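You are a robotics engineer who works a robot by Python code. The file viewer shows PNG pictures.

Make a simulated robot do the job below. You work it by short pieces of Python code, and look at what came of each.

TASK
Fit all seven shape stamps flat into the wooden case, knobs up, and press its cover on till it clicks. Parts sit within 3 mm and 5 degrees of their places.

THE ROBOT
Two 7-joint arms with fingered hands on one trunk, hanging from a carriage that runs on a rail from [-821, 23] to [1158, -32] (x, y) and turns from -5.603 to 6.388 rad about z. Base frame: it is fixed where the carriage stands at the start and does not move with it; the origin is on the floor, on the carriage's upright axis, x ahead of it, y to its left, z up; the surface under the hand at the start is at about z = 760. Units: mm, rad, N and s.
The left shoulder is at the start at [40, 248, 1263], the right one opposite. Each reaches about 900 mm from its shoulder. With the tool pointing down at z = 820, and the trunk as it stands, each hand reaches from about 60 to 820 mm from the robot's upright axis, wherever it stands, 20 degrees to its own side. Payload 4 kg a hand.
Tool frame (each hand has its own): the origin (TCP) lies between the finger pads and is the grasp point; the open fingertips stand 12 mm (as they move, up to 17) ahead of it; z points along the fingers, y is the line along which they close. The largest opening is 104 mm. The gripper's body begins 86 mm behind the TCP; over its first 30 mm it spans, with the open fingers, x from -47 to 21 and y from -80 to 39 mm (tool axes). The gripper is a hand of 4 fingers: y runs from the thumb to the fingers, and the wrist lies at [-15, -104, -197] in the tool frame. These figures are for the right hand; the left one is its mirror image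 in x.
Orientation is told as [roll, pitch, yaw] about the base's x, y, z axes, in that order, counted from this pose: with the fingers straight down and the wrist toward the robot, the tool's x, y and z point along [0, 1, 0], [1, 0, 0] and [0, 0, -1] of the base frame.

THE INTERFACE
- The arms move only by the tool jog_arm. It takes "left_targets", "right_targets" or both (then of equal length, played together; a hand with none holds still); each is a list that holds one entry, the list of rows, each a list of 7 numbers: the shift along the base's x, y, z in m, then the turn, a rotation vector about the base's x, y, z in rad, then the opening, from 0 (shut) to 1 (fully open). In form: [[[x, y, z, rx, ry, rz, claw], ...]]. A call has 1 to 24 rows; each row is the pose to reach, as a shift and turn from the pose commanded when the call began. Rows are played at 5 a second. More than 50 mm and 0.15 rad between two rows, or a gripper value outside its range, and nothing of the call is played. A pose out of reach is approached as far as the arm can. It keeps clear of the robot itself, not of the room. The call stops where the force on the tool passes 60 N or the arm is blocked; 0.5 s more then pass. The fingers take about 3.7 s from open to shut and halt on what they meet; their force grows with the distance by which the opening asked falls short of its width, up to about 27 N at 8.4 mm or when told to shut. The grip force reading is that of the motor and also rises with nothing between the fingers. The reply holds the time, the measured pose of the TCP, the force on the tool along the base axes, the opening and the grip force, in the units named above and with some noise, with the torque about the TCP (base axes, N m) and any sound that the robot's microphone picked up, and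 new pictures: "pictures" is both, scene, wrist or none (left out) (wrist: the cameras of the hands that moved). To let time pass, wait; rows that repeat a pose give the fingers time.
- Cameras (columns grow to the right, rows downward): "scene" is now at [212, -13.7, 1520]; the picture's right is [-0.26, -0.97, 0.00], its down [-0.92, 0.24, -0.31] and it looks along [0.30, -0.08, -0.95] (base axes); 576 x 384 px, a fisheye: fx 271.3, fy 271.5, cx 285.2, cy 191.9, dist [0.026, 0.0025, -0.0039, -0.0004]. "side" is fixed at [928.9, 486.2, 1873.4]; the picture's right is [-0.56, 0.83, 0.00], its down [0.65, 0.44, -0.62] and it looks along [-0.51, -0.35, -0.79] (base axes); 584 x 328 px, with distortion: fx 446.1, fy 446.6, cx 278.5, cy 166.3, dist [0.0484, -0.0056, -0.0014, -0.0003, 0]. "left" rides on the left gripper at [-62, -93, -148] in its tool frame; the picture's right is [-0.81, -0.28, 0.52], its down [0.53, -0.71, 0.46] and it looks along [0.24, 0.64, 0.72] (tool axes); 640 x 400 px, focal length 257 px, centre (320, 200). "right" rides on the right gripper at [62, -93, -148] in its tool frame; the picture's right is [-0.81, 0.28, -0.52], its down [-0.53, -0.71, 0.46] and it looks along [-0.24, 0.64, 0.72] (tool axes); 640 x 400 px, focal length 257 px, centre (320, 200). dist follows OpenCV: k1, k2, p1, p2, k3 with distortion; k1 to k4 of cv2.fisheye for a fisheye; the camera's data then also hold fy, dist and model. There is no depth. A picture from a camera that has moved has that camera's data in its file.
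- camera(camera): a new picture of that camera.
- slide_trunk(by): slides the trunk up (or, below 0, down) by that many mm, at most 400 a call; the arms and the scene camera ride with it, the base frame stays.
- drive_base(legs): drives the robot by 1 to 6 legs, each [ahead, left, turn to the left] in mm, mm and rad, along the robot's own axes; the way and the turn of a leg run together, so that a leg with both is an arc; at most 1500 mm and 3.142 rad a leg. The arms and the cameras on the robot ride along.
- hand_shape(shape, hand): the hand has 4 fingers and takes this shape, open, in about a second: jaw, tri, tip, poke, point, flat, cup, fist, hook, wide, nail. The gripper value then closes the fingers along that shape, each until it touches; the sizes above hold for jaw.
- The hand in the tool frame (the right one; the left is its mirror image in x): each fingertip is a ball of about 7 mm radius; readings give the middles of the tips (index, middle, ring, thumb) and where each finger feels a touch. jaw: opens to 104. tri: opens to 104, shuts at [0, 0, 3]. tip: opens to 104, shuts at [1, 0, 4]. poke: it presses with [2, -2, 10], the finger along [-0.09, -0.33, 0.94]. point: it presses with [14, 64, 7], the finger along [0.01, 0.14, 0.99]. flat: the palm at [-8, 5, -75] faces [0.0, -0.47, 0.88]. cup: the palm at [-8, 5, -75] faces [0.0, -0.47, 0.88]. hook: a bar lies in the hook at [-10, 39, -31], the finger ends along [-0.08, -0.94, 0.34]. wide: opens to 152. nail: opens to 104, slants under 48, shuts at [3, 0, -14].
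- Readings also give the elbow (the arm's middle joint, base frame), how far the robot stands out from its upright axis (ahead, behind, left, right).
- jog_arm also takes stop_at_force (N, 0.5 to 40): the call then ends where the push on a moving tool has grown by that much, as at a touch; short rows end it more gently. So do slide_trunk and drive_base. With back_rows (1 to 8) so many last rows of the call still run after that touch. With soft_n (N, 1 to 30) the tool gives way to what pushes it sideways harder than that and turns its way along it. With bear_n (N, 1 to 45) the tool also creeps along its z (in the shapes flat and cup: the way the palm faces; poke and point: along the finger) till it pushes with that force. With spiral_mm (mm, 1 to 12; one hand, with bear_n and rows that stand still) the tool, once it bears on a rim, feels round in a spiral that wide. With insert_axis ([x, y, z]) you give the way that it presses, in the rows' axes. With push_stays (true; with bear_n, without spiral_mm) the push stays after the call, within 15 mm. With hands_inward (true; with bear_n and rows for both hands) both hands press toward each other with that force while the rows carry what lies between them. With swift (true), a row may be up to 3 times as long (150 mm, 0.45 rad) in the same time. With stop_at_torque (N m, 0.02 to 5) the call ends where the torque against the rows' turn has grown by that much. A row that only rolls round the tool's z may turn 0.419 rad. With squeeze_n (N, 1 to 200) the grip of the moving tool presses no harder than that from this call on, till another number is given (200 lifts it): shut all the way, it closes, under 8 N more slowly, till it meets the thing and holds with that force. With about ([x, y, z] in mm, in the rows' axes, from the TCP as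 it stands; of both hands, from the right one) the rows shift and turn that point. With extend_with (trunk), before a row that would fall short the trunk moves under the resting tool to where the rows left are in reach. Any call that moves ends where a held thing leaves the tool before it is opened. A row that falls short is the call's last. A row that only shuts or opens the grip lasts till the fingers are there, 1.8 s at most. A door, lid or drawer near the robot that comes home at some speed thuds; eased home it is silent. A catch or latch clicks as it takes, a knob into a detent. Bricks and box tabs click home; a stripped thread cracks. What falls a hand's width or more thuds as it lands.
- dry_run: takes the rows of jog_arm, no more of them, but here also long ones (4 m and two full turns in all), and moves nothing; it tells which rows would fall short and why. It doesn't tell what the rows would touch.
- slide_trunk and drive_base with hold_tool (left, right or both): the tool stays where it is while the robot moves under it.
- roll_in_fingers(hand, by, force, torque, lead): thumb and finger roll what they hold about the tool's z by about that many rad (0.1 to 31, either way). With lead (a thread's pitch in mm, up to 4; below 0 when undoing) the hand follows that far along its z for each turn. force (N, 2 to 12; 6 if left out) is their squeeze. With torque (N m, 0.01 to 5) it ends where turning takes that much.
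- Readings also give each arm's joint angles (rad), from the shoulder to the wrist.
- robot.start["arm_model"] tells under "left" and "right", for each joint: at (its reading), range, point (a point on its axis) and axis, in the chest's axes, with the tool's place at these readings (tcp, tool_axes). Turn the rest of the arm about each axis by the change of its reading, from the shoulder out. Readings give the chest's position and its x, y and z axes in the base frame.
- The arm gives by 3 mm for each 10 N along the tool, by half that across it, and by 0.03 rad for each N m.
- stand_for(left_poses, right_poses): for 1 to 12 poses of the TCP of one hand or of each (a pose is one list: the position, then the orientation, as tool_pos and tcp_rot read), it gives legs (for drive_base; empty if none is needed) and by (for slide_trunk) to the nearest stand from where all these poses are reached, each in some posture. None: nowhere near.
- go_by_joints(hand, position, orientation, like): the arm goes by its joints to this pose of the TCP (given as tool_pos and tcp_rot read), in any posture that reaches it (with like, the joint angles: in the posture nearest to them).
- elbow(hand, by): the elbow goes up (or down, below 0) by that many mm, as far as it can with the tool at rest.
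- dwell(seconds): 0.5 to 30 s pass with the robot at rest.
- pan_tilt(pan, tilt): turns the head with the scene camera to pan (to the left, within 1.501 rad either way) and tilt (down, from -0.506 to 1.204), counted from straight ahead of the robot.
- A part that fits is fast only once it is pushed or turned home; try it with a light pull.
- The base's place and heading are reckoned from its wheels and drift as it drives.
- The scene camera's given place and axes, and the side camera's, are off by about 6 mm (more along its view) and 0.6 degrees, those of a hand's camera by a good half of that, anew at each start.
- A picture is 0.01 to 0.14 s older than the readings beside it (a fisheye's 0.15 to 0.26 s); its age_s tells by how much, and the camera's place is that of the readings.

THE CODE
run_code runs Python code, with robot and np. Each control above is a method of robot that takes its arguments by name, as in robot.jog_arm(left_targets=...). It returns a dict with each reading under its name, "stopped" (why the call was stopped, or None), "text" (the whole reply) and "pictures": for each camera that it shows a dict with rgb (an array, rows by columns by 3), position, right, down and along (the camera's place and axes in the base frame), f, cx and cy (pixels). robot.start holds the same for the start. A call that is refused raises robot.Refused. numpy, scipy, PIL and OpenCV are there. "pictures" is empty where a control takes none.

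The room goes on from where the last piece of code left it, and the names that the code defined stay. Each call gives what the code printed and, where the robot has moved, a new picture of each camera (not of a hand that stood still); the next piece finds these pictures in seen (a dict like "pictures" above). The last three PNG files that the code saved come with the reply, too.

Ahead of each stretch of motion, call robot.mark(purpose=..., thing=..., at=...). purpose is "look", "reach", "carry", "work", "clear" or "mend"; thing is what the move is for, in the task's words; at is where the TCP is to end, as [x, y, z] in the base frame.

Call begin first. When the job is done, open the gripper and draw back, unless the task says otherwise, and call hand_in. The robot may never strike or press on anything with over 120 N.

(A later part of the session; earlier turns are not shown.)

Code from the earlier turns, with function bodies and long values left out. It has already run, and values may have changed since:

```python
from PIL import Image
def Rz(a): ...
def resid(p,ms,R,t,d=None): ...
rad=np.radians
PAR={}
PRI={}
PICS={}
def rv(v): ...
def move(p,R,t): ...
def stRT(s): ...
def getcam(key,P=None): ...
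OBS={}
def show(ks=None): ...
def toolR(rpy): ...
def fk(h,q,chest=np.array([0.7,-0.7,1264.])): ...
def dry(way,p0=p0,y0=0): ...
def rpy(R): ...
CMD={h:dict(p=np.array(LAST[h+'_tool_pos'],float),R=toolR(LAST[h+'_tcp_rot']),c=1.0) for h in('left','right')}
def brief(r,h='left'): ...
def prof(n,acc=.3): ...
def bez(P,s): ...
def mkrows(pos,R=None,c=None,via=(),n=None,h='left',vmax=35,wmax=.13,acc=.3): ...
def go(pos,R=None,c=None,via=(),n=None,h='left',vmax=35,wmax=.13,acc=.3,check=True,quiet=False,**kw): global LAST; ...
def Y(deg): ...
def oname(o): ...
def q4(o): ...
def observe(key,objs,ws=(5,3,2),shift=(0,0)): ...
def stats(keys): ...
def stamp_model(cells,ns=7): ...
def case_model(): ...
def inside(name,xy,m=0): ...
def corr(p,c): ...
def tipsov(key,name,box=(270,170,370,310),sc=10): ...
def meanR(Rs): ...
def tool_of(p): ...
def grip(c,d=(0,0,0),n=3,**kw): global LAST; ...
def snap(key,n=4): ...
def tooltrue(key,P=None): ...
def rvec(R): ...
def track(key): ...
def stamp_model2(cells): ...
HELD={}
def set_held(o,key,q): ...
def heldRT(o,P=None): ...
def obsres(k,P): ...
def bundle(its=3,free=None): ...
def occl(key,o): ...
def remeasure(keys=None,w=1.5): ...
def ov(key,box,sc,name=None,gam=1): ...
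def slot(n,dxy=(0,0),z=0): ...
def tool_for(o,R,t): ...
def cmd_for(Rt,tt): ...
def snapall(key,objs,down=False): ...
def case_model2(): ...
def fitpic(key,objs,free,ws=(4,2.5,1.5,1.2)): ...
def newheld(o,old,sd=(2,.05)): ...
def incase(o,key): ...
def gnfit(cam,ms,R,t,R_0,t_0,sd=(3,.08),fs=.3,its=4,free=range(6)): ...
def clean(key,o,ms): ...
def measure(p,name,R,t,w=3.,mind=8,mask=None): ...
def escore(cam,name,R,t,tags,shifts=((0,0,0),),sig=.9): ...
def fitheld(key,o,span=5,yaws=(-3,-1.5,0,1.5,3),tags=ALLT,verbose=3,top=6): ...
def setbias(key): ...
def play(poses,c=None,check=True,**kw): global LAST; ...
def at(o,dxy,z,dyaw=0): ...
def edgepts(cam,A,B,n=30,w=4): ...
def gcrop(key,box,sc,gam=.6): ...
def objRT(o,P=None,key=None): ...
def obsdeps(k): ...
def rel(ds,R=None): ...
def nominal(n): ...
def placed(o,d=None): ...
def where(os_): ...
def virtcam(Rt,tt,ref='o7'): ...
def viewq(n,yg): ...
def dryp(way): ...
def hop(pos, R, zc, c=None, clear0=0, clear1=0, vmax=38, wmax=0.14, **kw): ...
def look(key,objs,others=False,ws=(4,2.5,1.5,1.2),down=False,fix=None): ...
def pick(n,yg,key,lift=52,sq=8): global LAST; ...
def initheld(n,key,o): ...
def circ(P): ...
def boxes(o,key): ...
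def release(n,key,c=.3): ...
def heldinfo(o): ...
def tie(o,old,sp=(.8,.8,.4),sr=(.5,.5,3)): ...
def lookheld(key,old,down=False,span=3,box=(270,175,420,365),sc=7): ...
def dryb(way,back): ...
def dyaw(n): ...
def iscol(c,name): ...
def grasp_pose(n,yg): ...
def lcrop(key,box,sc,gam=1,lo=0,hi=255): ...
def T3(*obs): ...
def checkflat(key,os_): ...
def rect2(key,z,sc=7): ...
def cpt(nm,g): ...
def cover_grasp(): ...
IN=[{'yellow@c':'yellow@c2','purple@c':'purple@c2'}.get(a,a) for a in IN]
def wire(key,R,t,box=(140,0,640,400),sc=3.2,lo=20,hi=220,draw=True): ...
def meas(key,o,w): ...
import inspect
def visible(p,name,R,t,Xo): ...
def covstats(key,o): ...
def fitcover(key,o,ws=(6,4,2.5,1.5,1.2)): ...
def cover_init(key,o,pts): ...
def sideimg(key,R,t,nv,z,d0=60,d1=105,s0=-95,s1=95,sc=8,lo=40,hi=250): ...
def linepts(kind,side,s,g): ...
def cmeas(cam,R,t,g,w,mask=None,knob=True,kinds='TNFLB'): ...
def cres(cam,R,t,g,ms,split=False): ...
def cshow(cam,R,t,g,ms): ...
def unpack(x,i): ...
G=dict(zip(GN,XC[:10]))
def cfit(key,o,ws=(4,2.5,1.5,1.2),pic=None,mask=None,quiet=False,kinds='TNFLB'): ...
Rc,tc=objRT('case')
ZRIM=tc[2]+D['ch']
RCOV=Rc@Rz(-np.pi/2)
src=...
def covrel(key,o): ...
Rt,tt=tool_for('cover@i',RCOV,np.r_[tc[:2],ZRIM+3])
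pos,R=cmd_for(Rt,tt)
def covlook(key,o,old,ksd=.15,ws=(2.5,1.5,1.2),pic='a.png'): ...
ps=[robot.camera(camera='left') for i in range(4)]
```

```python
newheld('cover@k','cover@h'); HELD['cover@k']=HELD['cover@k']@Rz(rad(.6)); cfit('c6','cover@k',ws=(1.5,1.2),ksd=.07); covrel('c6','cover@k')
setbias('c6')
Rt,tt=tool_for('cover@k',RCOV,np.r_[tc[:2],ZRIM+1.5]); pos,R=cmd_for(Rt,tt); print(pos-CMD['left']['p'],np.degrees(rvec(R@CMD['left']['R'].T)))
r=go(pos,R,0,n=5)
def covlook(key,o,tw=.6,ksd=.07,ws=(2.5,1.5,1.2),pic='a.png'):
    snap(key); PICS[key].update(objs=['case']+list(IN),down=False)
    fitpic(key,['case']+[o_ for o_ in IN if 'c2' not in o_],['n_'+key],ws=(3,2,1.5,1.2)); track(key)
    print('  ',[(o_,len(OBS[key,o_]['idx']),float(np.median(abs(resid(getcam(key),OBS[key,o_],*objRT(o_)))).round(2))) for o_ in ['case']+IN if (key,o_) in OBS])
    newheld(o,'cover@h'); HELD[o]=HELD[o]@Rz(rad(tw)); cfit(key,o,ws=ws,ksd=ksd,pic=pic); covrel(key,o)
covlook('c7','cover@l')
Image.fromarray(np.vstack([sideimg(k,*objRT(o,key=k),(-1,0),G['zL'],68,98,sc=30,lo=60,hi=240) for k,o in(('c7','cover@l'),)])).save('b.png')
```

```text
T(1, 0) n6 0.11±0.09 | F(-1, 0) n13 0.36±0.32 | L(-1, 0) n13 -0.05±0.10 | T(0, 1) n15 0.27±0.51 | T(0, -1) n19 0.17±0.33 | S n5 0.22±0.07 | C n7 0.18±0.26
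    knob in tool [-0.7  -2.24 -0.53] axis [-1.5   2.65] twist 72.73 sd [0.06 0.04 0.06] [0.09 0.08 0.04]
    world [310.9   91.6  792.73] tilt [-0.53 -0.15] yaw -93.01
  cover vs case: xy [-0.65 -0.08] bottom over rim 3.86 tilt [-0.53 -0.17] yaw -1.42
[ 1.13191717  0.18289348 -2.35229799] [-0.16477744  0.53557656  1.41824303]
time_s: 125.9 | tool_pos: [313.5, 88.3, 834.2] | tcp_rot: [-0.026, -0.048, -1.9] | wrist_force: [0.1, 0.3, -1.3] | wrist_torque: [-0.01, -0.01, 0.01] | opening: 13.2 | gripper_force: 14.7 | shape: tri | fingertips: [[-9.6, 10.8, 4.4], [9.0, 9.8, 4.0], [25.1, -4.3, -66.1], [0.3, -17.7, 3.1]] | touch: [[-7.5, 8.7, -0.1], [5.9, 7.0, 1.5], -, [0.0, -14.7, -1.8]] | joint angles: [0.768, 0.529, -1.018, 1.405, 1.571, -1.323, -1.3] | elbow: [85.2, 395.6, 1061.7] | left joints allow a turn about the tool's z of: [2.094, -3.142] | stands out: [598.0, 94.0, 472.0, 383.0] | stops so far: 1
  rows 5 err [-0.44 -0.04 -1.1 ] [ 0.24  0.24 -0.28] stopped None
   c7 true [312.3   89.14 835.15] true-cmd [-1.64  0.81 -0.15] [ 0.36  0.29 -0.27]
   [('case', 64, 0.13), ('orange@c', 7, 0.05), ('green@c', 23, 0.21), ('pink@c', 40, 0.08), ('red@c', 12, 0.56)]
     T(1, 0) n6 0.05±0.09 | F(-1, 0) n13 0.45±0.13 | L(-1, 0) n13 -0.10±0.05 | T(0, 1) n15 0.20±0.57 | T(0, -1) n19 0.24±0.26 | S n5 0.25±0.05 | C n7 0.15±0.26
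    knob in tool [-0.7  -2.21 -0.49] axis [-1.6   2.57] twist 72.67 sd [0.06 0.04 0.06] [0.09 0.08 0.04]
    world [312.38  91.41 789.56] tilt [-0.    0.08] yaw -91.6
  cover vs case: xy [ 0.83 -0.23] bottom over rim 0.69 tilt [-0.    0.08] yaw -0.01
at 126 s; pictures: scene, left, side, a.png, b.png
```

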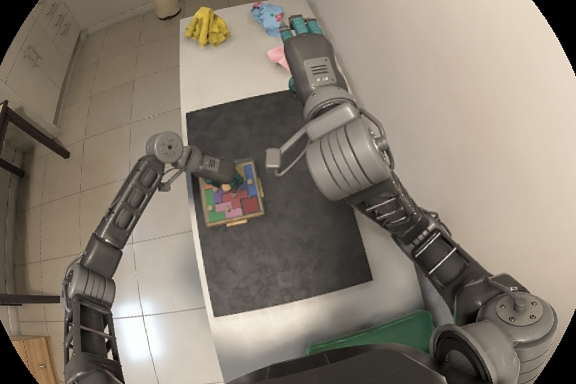

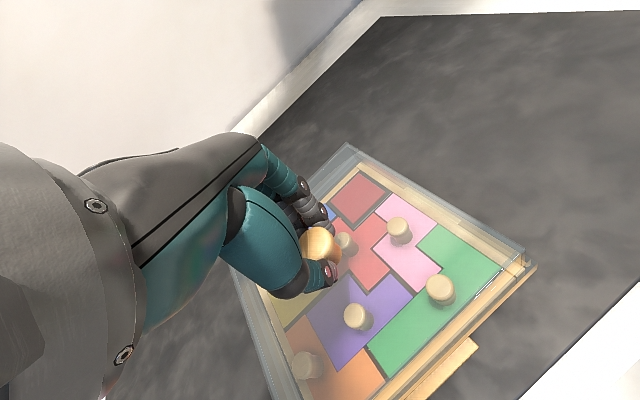

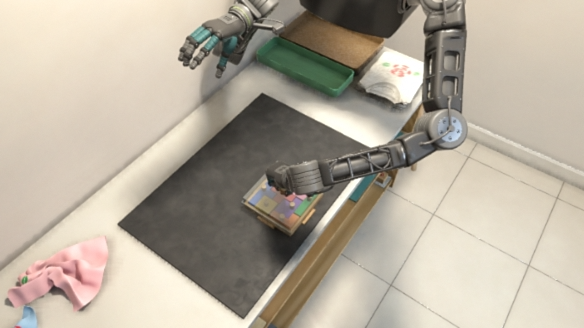

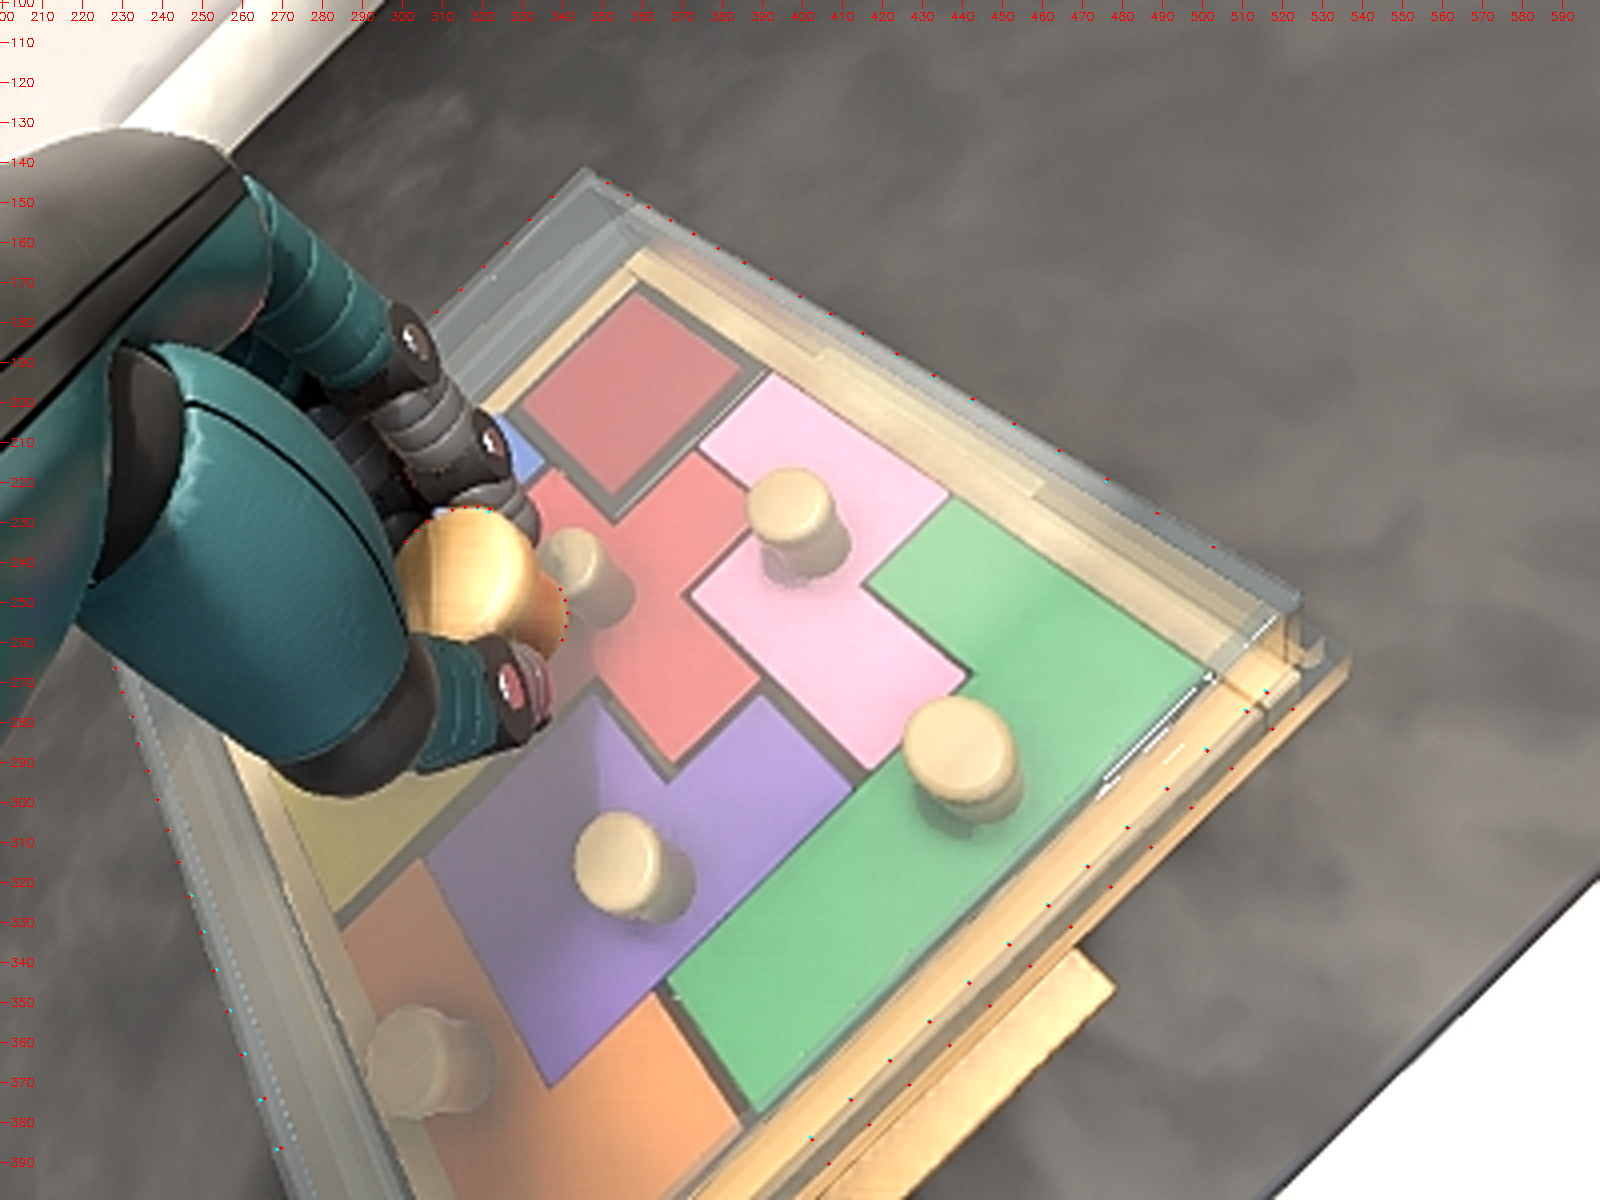

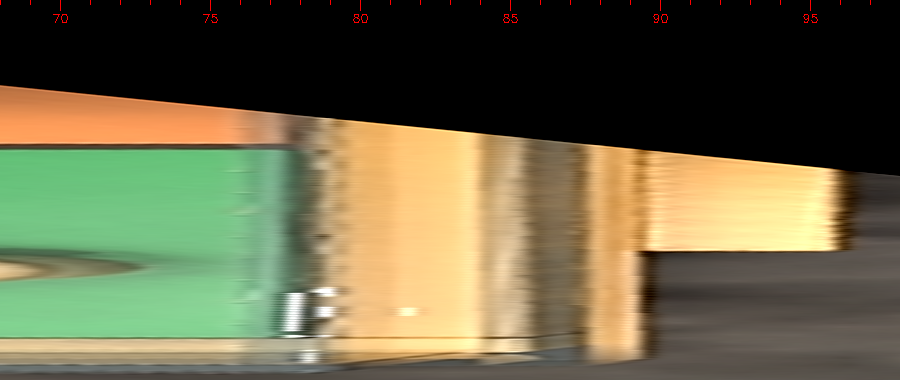

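```python
C0=dict(CMD['left'])
r=play(rel([(-.6,.15,-.4),(-.6,.15,-1.5),(-.5,.15,-3),(-.4,.15,-4.5),(-.4,.15,-6),(-.4,.15,-7.5),(-.4,.15,-9),(-.4,.15,-10.5),(-.4,.15,-12)]),c=0,stop_at_force=4)
print(r['stopped'])
covlook('c8','cover@m')
Image.fromarray(np.vstack([sideimg(k,*objRT(o,key=k),(-1,0),G['zL'],68,98,sc=30,lo=60,hi=240) for k,o in(('c8','cover@m'),)])).save('b.png')
```

```text
time_s: 127.8 | tool_pos: [312.9, 87.8, 830.3] | tcp_rot: [-0.026, -0.048, -1.9] | wrist_force: [0.8, 0.5, -0.7] | wrist_torque: [-0.03, -0.04, -0.01] | opening: 13.1 | gripper_force: 14.4 | shape: tri | fingertips: [[-9.3, 11.4, 5.3], [9.0, 9.8, 4.0], [25.1, -4.3, -66.1], [0.3, -17.7, 3.1]] | touch: [[-6.7, 9.1, 0.1], [5.8, 7.1, 3.3], -, [-0.2, -14.9, -2.1]] | joint angles: [0.761, 0.529, -1.019, 1.4, 1.567, -1.318, -1.307] | elbow: [81.5, 393.0, 1060.9] | left joints allow a turn about the tool's z of: [2.094, -3.142] | stands out: [597.0, 94.0, 472.0, 383.0] | stops so far: 1 | stopped in row 7 (left hand): the force on the tool changed by as much as was asked; the commanded pose now lies on the row's line, as far along as the tool got
stopped in row 7 (left hand): the force on the tool changed by as much as was asked; the commanded pose now lies on the row's line, as far along as the tool got
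   c8 true [311.24  89.59 830.48] true-cmd [-1.66  1.79  0.18] [0.08 0.09 0.1 ]
   [('case', 65, 0.12), ('orange@c', 7, 0.04), ('green@c', 21, 0.26), ('pink@c', 33, 0.08), ('red@c', 11, 0.32)]
     T(1, 0) n6 0.03±0.10 | F(-1, 0) n13 -0.30±0.60 | L(-1, 0) n13 0.35±0.34 | T(0, 1) n15 0.41±0.62 | T(0, -1) n19 0.01±0.07 | S n5 0.17±0.08 | C n7 0.24±0.28
    knob in tool [-0.69 -2.22 -0.45] axis [-1.66  2.31] twist 72.48 sd [0.06 0.05 0.06] [0.08 0.09 0.04]
    world [311.27  91.62 784.84] tilt [0.06 0.39] yaw -91.3
  cover vs case: xy [-0.28 -0.06] bottom over rim -4.03 tilt [0.05 0.39] yaw 0.28
at 128 s; pictures: scene, left, side, a.png, b.png
```

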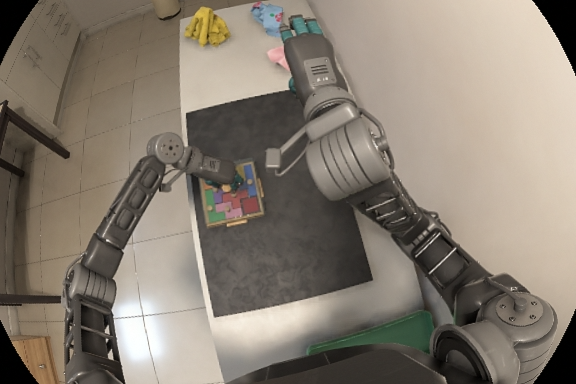

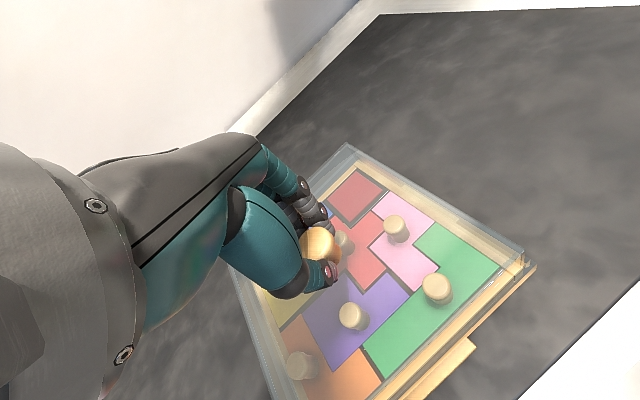

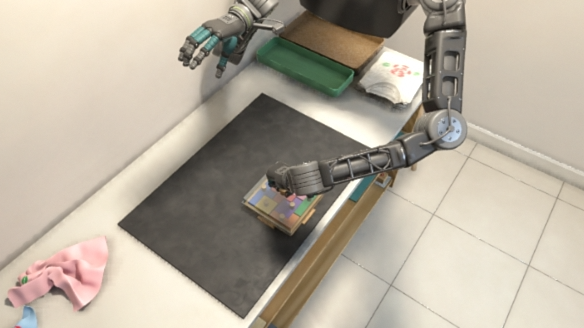

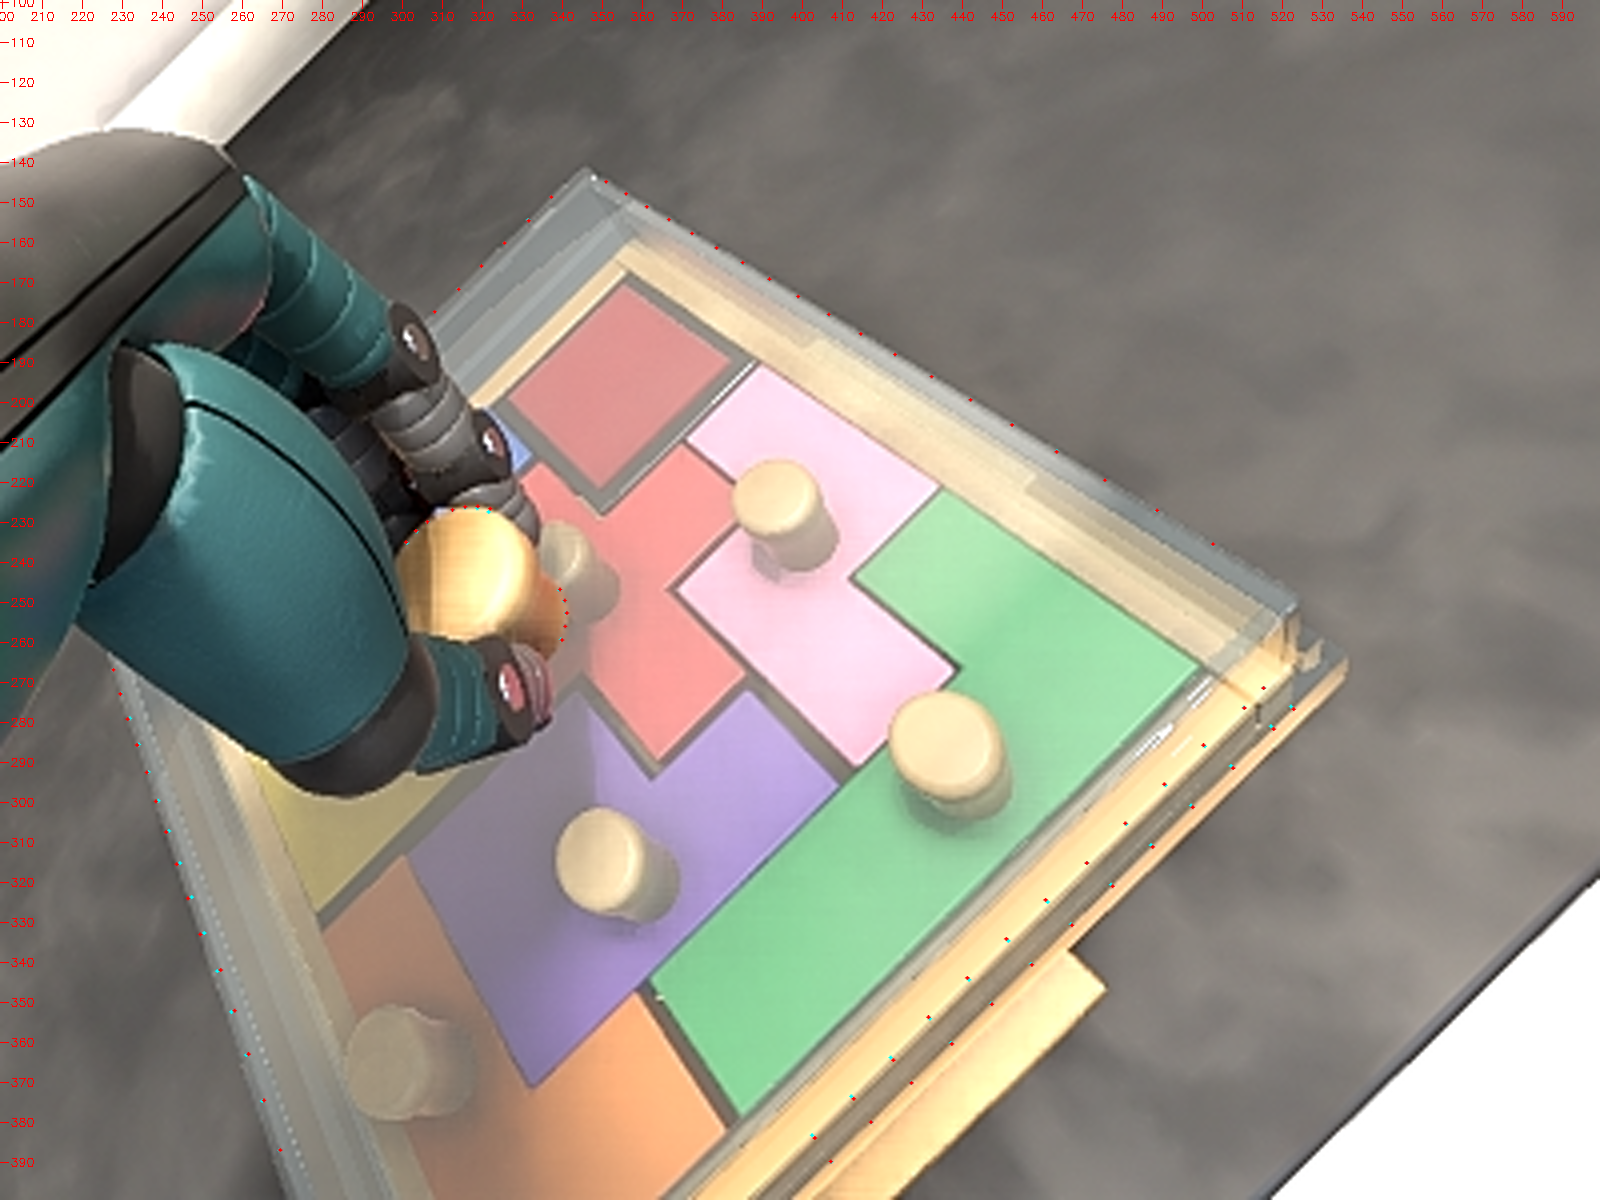

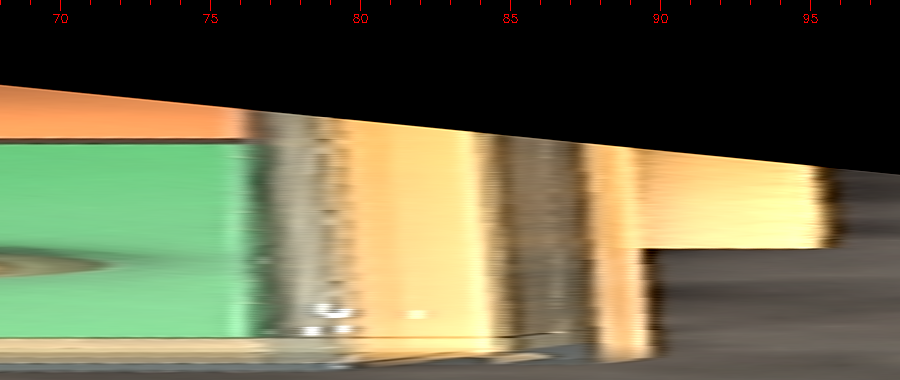

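```python
robot.mark(purpose='work',thing='cover of the case',at=[312.5,88.5,826.0])
r=play(rel([(0,0,-1.5*k) for k in range(1,13)]),c=0,stop_at_force=30)
print(r['stopped'],[k for k in r if 'sound' in k or 'hear' in k])
covlook('c9','cover@n',ksd=1)
Image.fromarray(np.vstack([sideimg(k,*objRT(o,key=k),(-1,0),G['zL'],68,98,sc=30,lo=60,hi=240) for k,o in(('c9','cover@n'),)])).save('b.png')
```

```text
time_s: 130.8 | tool_pos: [314.1, 88.6, 827.3] | tcp_rot: [-0.027, -0.046, -1.898] | wrist_force: [-1.0, 0.7, 1.3] | wrist_torque: [0.01, 0.02, 0.02] | opening: 12.1 | gripper_force: 14.9 | shape: tri | fingertips: [[-10.0, 11.1, 5.3], [8.2, 8.7, 1.7], [25.1, -4.3, -66.1], [-0.9, -18.6, 2.9]] | touch: [[-8.7, 9.1, 1.2], [5.0, 5.6, 4.0], -, [-2.4, -14.9, -0.7]] | joint angles: [0.759, 0.52, -1.016, 1.389, 1.564, -1.319, -1.309] | elbow: [80.9, 393.6, 1059.9] | left joints allow a turn about the tool's z of: [2.094, -3.142] | stands out: [598.0, 94.0, 470.0, 383.0] | heard: snap | stops so far: 1 | stopped in row 12 (left hand): the force on the tool changed by as much as was asked; the commanded pose now lies on the row's line, as far along as the tool got
stopped in row 12 (left hand): the force on the tool changed by as much as was asked; the commanded pose now lies on the row's line, as far along as the tool got ['heard']
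   c9 true [312.4   89.46 828.78] true-cmd [-1.7   0.86  1.48] [ 0.04  0.08 -0.02]
   [('case', 63, 0.13), ('orange@c', 7, 0.05), ('green@c', 20, 0.22), ('pink@c', 34, 0.06), ('red@c', 12, 0.21)]
     T(1, 0) n6 0.15±0.10 | F(-1, 0) n14 0.60±0.22 | L(-1, 0) n13 -0.23±0.15 | T(0, 1) n15 0.04±0.45 | T(0, -1) n19 -0.03±0.25 | S n4 0.19±0.04 | C n9 -0.01±0.24
    knob in tool [-2.41 -2.48 -1.43] axis [-2.22  2.46] twist 72.49 sd [0.1  0.06 0.08] [0.11 0.12 0.05]
    world [311.39  92.36 784.17] tilt [-0.5   0.34] yaw -91.32
  cover vs case: xy [-0.19  0.69] bottom over rim -4.7 tilt [-0.51  0.32] yaw 0.26
at 131 s; pictures: scene, side, a.png, b.png
```

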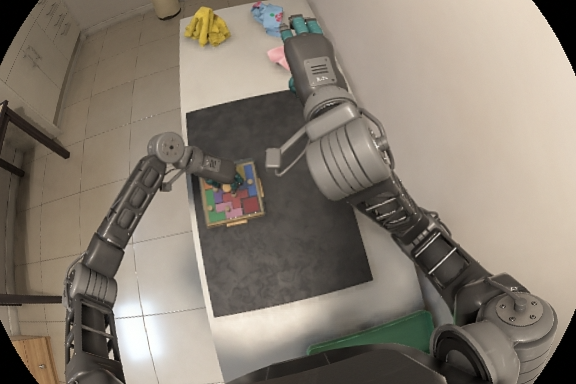

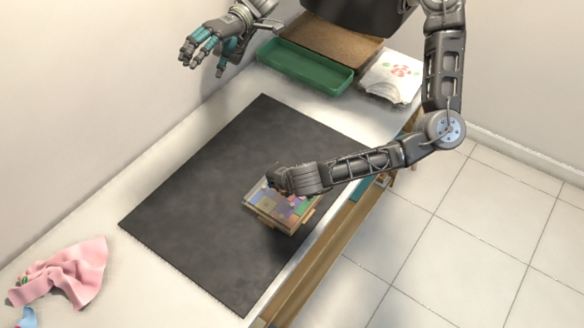

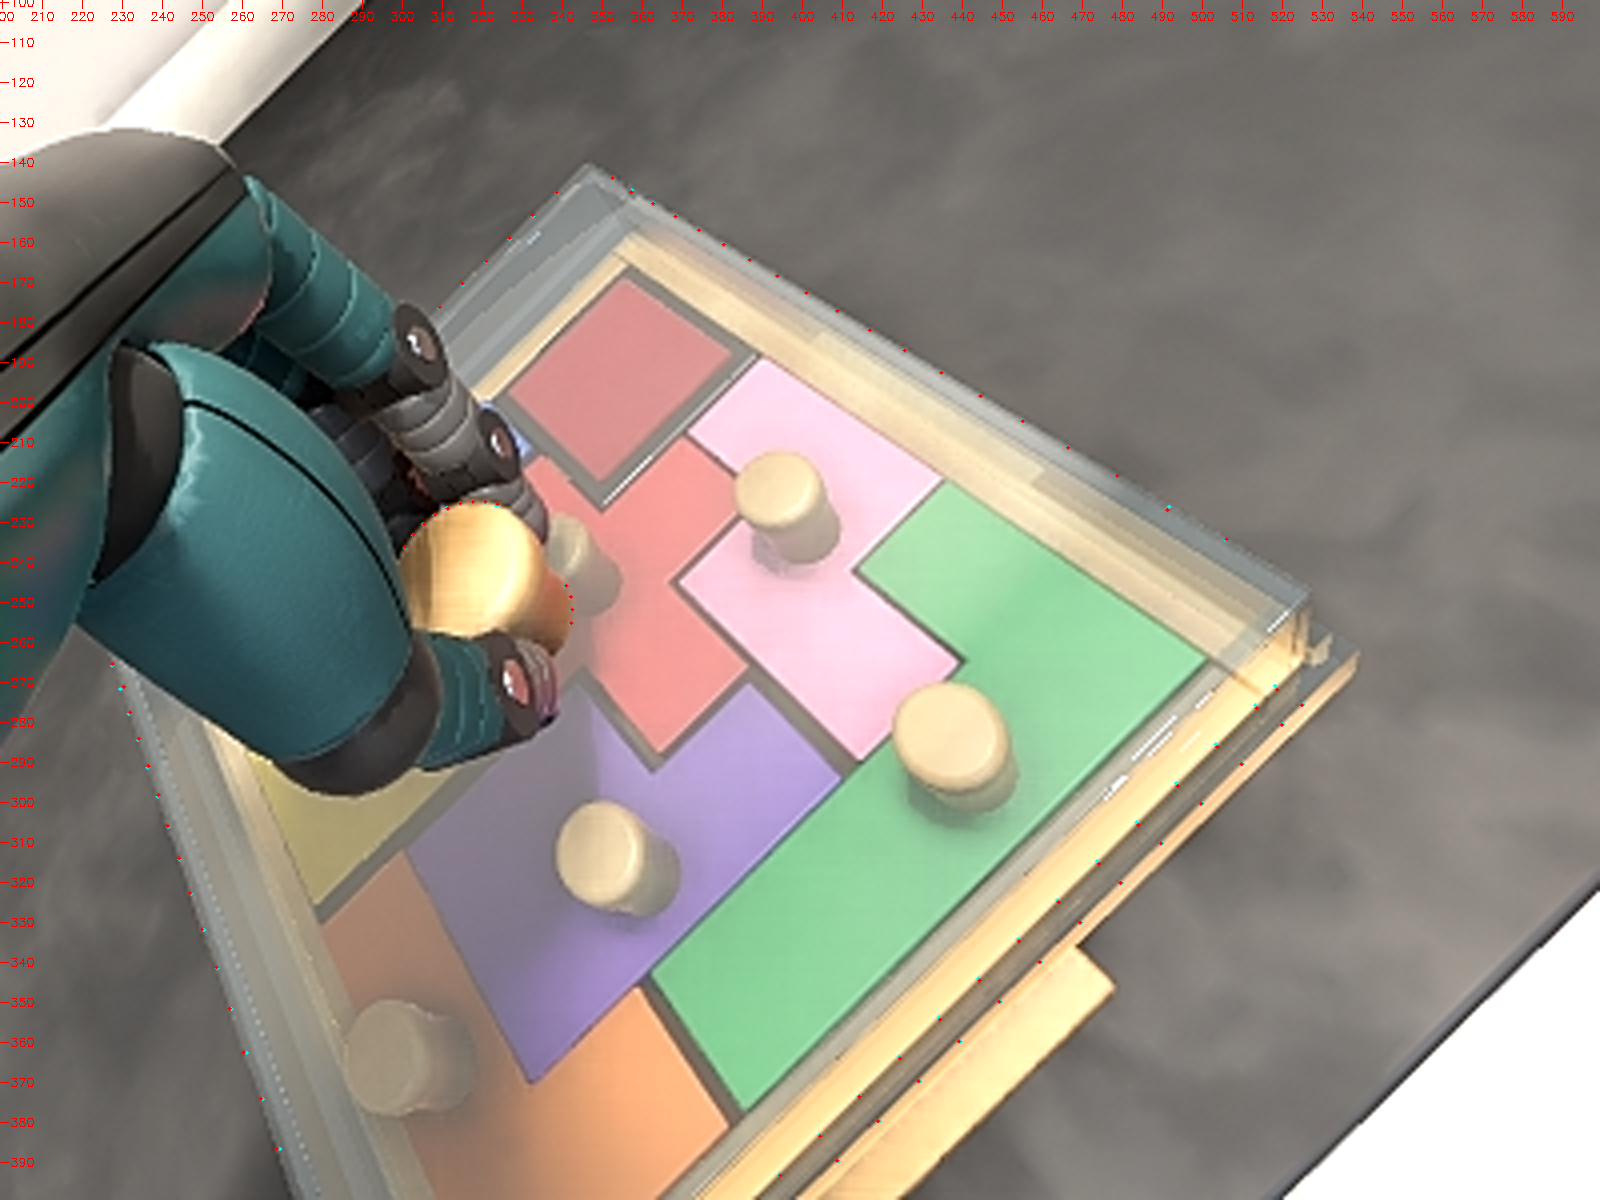

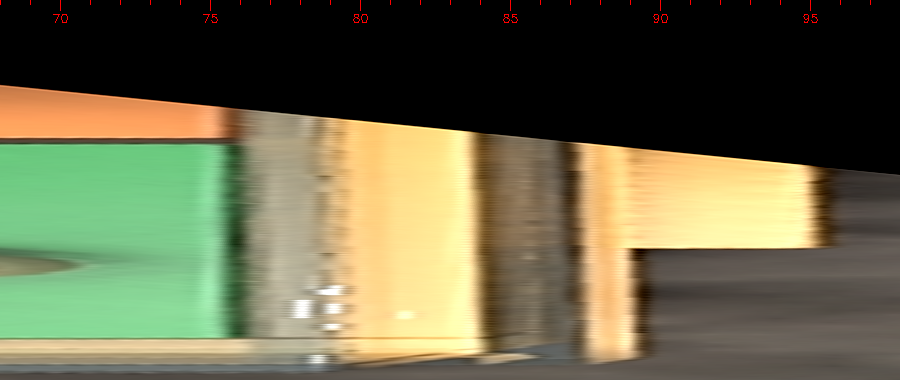

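```python
robot.mark(purpose='work',thing='cover of the case',at=[313.0,88.5,829.5])
r=play(rel([(0,0,.7*k) for k in range(1,8)]),c=0,stop_at_force=5)
print(r['stopped'],r.get('heard'))
covlook('c10','cover@o',ksd=1)
```

```text
time_s: 132.6 | tool_pos: [313.3, 88.2, 830.4] | tcp_rot: [-0.027, -0.046, -1.898] | wrist_force: [0.1, -0.5, -5.8] | wrist_torque: [0.01, 0.01, -0.03] | opening: 11.7 | gripper_force: 14.6 | shape: tri | fingertips: [[-10.0, 11.1, 5.3], [8.9, 9.6, 2.4], [25.1, -4.3, -66.1], [0.3, -18.1, 3.2]] | touch: [[-9.2, 9.8, 0.6], [5.1, 5.6, 2.0], -, [-1.0, -15.4, -2.1]] | joint angles: [0.759, 0.525, -1.012, 1.398, 1.564, -1.321, -1.307] | elbow: [82.8, 394.8, 1059.0] | left joints allow a turn about the tool's z of: [2.094, -3.142] | stands out: [598.0, 94.0, 471.0, 383.0] | stops so far: 1
None None
   c10 true [312.05  90.05 830.12] true-cmd [-2.05  1.45 -2.08] [-0.26  0.14  0.2 ]
   [('case', 77, 0.19), ('orange@c', 7, 1.09), ('green@c', 20, 0.36), ('pink@c', 35, 0.18), ('red@c', 8, 0.25)]
     T(1, 0) n6 0.14±0.10 | F(-1, 0) n13 0.36±0.21 | L(-1, 0) n13 -0.21±0.16 | T(0, 1) n14 0.06±0.35 | T(0, -1) n19 -0.02±0.18 | S n4 0.20±0.09 | C n9 -0.07±0.29
    knob in tool [-1.98 -2.04 -0.98] axis [-2.26  3.18] twist 72.93 sd [0.11 0.06 0.08] [0.11 0.12 0.05]
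    world [311.43  92.67 785.05] tilt [-0.71 -0.03] yaw -91.57
  cover vs case: xy [-0.15  1.  ] bottom over rim -3.82 tilt [-0.71 -0.05] yaw 0.02
at 133 s; pictures: scene, side, a.png
```

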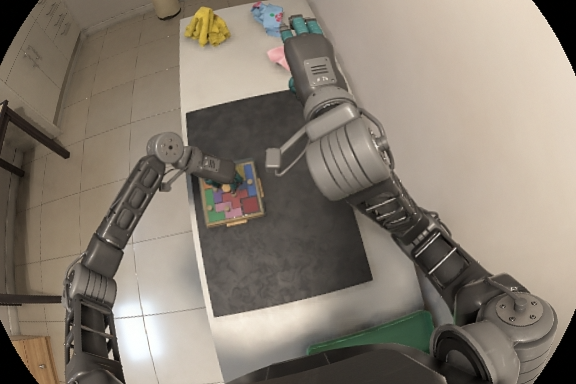

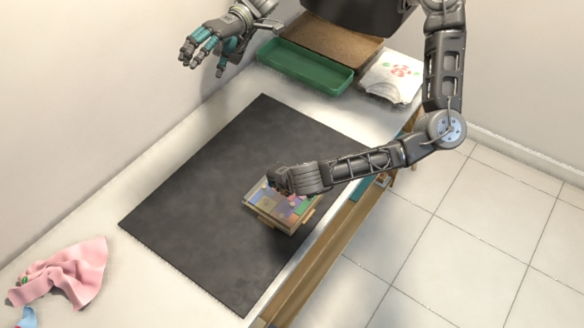

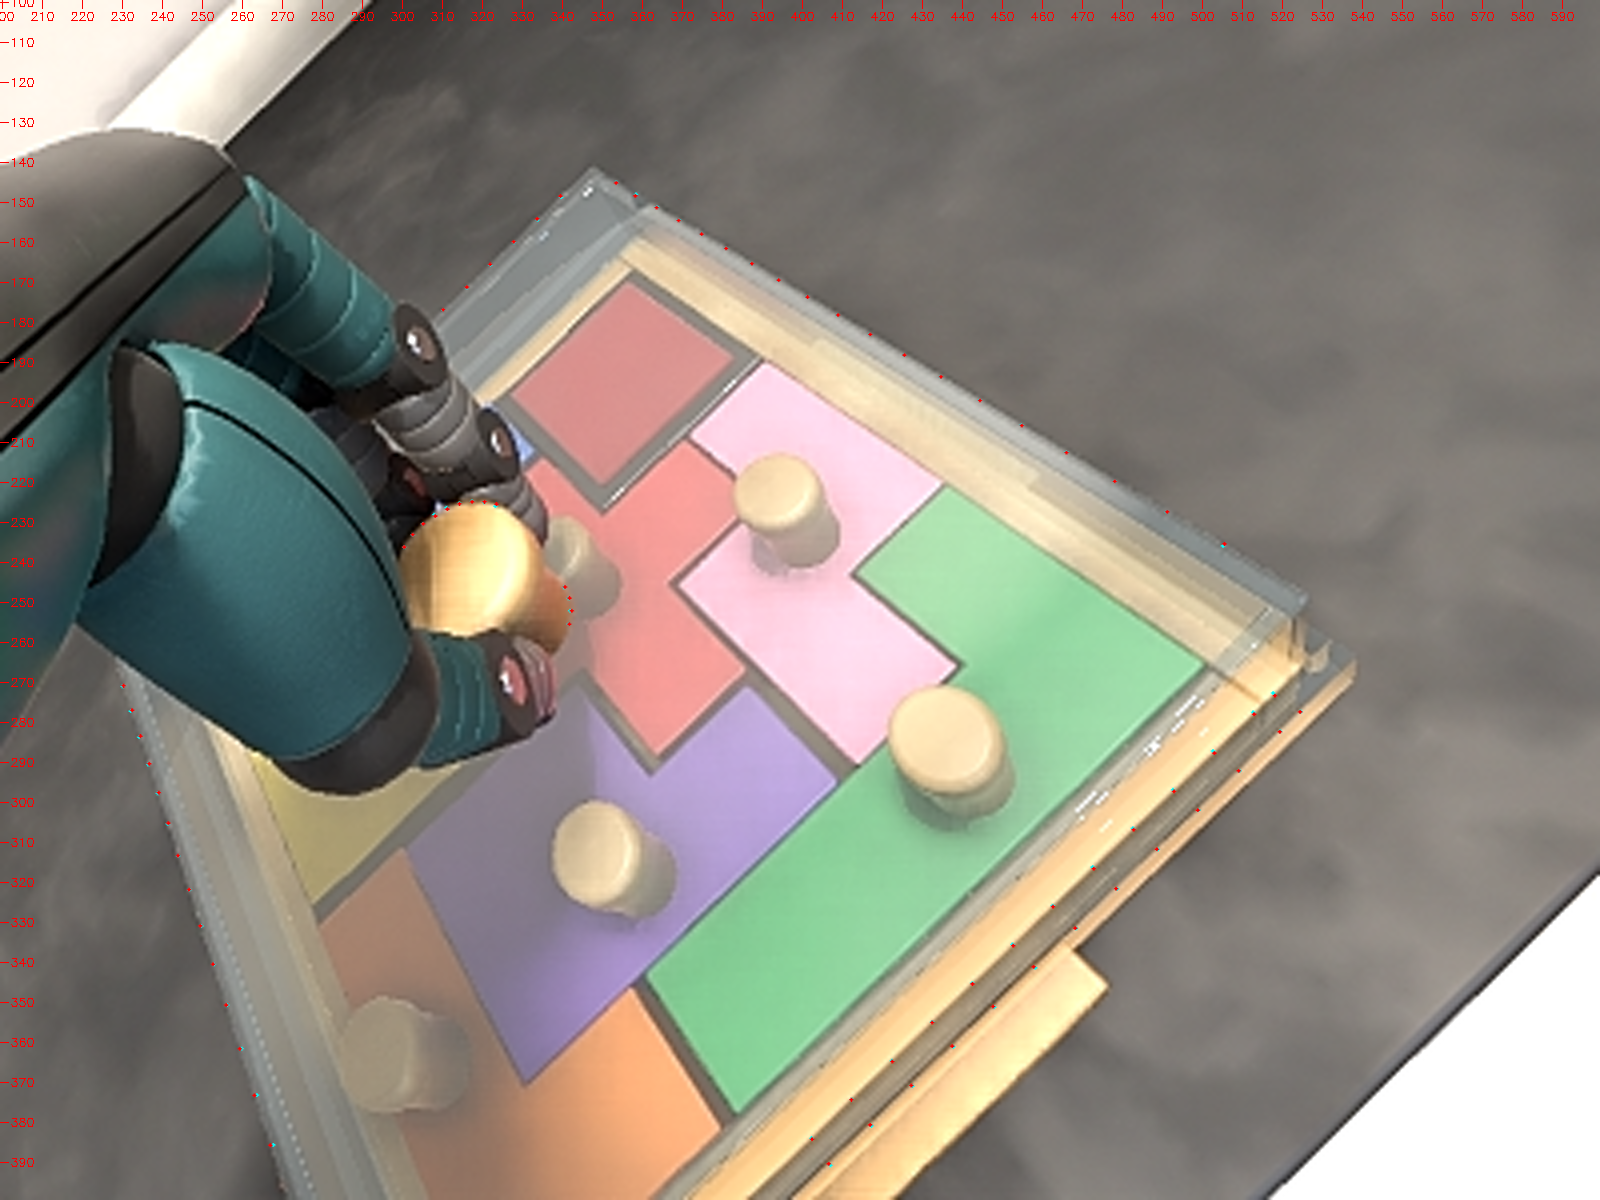

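```python
robot.mark(purpose='clear',thing='cover of the case',at=[305.0,130.0,965.0])
r=play(rel([(-.1,0,-1),(-.3,0,-2.4),(-.5,0,-3.5),(-.6,0,-4)]),c=0)
print(r['stopped'],r.get('heard'))
snap('c11',8); PICS['c11'].update(objs=['case']+list(IN),down=False)
PRI['n_c11']=(np.zeros(6),np.array([2,2,2,.01,.01,.01]))
fitpic('c11',['case']+[o_ for o_ in IN if 'c2' not in o_],['n_c11'],ws=(3,2,1.5,1.2)); track('c11')
meas('c11','purple@c2',2)
print('  ',[(o_,len(OBS['c11',o_]['idx']),float(np.median(abs(resid(getcam('c11'),OBS['c11',o_],*objRT(o_)))).round(2))) for o_ in ['case']+IN if ('c11',o_) in OBS])
newheld('cover@p','cover@o'); cfit('c11','cover@p',ws=(2.5,1.5,1.2),ksd=1); covrel('c11','cover@p')
where(IN)
ov('c11',(200,120,560,400),4,'a.png');
```

```text
time_s: 133.9 | tool_pos: [312.7, 88.7, 828.4] | tcp_rot: [-0.027, -0.047, -1.901] | wrist_force: [0.7, 0.7, -0.9] | wrist_torque: [-0.03, 0.03, 0.01] | opening: 11.7 | gripper_force: 15.1 | shape: tri | fingertips: [[-10.0, 11.1, 5.3], [10.4, 9.3, 3.2], [25.1, -4.3, -66.1], [0.3, -18.1, 3.2]] | touch: [[-8.7, 8.3, 1.2], [5.4, 5.7, 2.2], -, [-1.1, -14.8, -1.5]] | joint angles: [0.756, 0.524, -1.012, 1.395, 1.564, -1.319, -1.311] | elbow: [83.1, 395.3, 1060.3] | left joints allow a turn about the tool's z of: [2.094, -3.142] | stands out: [597.0, 94.0, 471.0, 383.0] | stops so far: 1
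None None
   c11 true [312.59  88.89 828.02] true-cmd [-0.91  0.29 -0.18] [0.27 0.88 0.08]
   [('case', 68, 0.22), ('orange@c', 6, 0.15), ('green@c', 16, 0.22), ('purple@c2', 21, 0.37), ('pink@c', 34, 0.21), ('red@c', 10, 0.13)]
     T(1, 0) n6 0.15±0.10 | F(-1, 0) n14 0.61±0.22 | L(-1, 0) n13 -0.23±0.17 | T(0, 1) n14 -0.01±0.46 | T(0, -1) n19 -0.02±0.29 | S n4 0.24±0.15 | C n9 -0.04±0.22
    knob in tool [-2.06 -2.13 -1.18] axis [-2.28  2.47] twist 72.76 sd [0.11 0.07 0.08] [0.11 0.12 0.05]
    world [311.19  91.5  783.19] tilt [0.24 0.12] yaw -91.49
  cover vs case: xy [-0.35 -0.17] bottom over rim -5.68 tilt [0.23 0.13] yaw 0.1
   orange@c off [0.93 0.84] deg -0.04
   green@c off [-0.84  0.76] deg 0.17
   purple@c2 off [1.95 1.39] deg -0.21
   pink@c off [-0.61  1.44] deg 0.56
   blue@c off [-0.04 -0.89] deg 0.05
   red@c off [-0.36  1.06] deg -0.23
   yellow@c2 off [-0.03 -2.02] deg 0.03
at 134 s; pictures: scene, side, a.png
```

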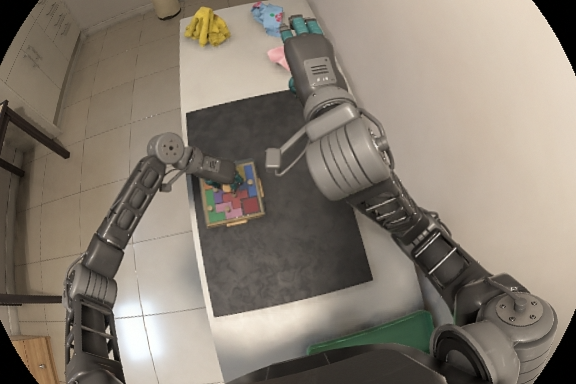

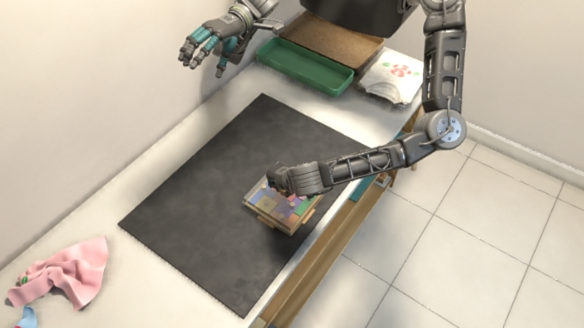

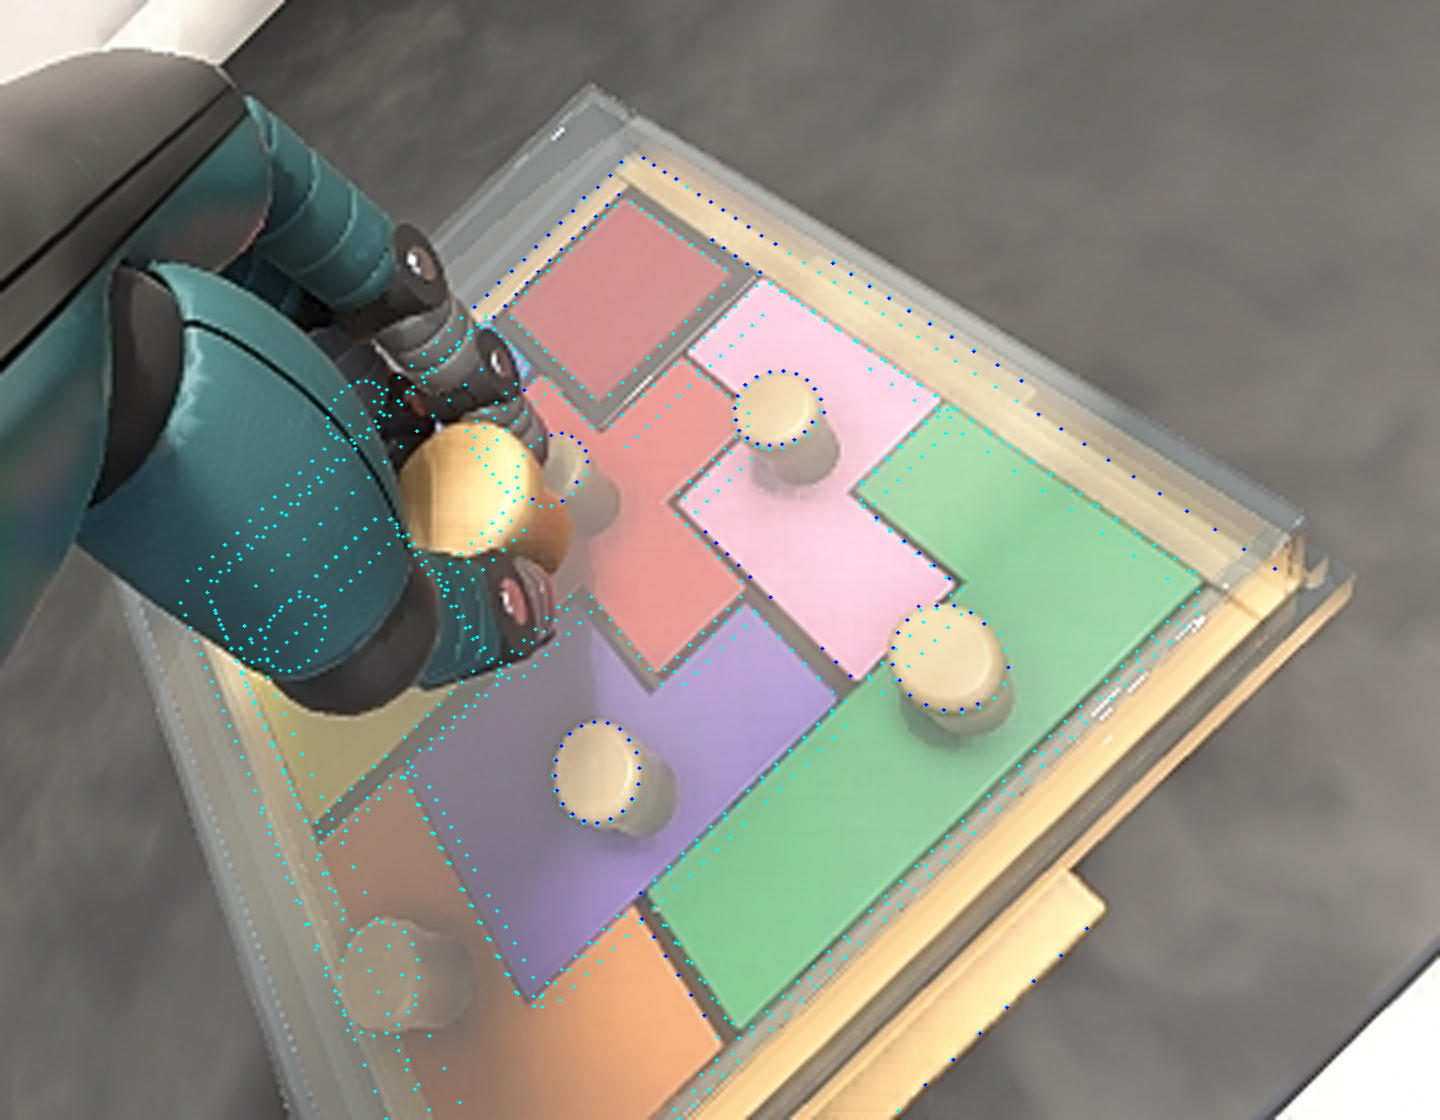

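```python
ims=[rect2(k,18.6,4.5) for k in('c4','c11')]
Image.fromarray(np.hstack(ims)).save('a.png')
_isc0=iscol
def dehaze(key,new,f=1.9):
    e=dict(PICS[key]); p=dict(e['p']); p.pop('spl',None); im=p['rgbf']; mx=im.max(2,keepdims=True); p['rgbf']=np.clip(mx-(mx-im)*f,0,255).astype(np.float32); p['rgb']=p['rgbf'].astype(np.uint8); e['p']=p; PICS[new]=e
    PAR['n_'+new]=PAR['n_'+key].copy(); PRI['n_'+new]=PRI['n_'+key]
def iscol(c,name):
    mx=c.max(-1,keepdims=True); return _isc0(c,name)|_isc0(np.clip(mx-(mx-c)*2,0,255),name)
for k in('c4','c9','c11'):
    PRI['n_'+k]=(np.zeros(6),np.array([2,2,2,.003,.003,.01]))
    fitpic(k,['case','orange@c','green@c','pink@c','red@c'],['n_'+k],ws=(1.5,1.2)); meas(k,'purple@c2',1.5); print(k); track(k); checkflat(k,IN)
ov('c11',(200,120,560,400),4,'b.png');
```

```text
c4
   c4 true [311.26  90.06 848.59] true-cmd [-1.56  1.17  0.06] [ 0.18  0.41 -0.03]
   orange@c 20 [1.14 0.93 0.97] [-1.3 -2.5 -0.1]
   green@c 20 [-0.55 -0.48 -1.69] [-2.3 -1.2  0.2]
   purple@c2 21 [ 2.29  0.78 -2.91] [0.1 0.2 0.2]
   pink@c 32 [-0.84  0.8  -2.02] [ 1.5 -1.1  0.3]
   red@c 17 [-0.1   0.12 -2.24] [ 2.5 -0.1 -0.2]
c9
   c9 true [312.41  89.48 828.78] true-cmd [-1.69  0.88  1.48] [ 0.03  0.09 -0.03]
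   orange@c 22 [0.97 1.19 0.45] [ 0.4 -0.9  0.1]
   green@c 20 [-0.55 -0.74 -1.91] [-2.9 -1.4  0.2]
   purple@c2 21 [ 2.01  1.17 -2.03] [ 0.7  0.7 -0.1]
   pink@c 34 [-0.65  1.32 -1.12] [ 1.6 -1.7  0.5]
   red@c 12 [0.02 1.04 0.27] [ 0.  -1.1 -0. ]
c11
   c11 true [312.41  89.19 828.37] true-cmd [-1.09  0.59  0.17] [0.12 0.54 0.15]
   orange@c 19 [0.36 1.   1.24] [-0.7  0.1 -0.6]
   green@c 18 [-1.43  0.64 -3.32] [3.1 0.9 0.1]
   purple@c2 21 [ 1.8   0.36 -2.64] [0.5 1.7 0.2]
   pink@c 34 [-0.6   0.82 -1.12] [ 1.5 -1.5  0.5]
   red@c 12 [-0.2   0.36 -0.68] [-0.  -0.7  0. ]
at 134 s; pictures: a.png, b.png
```

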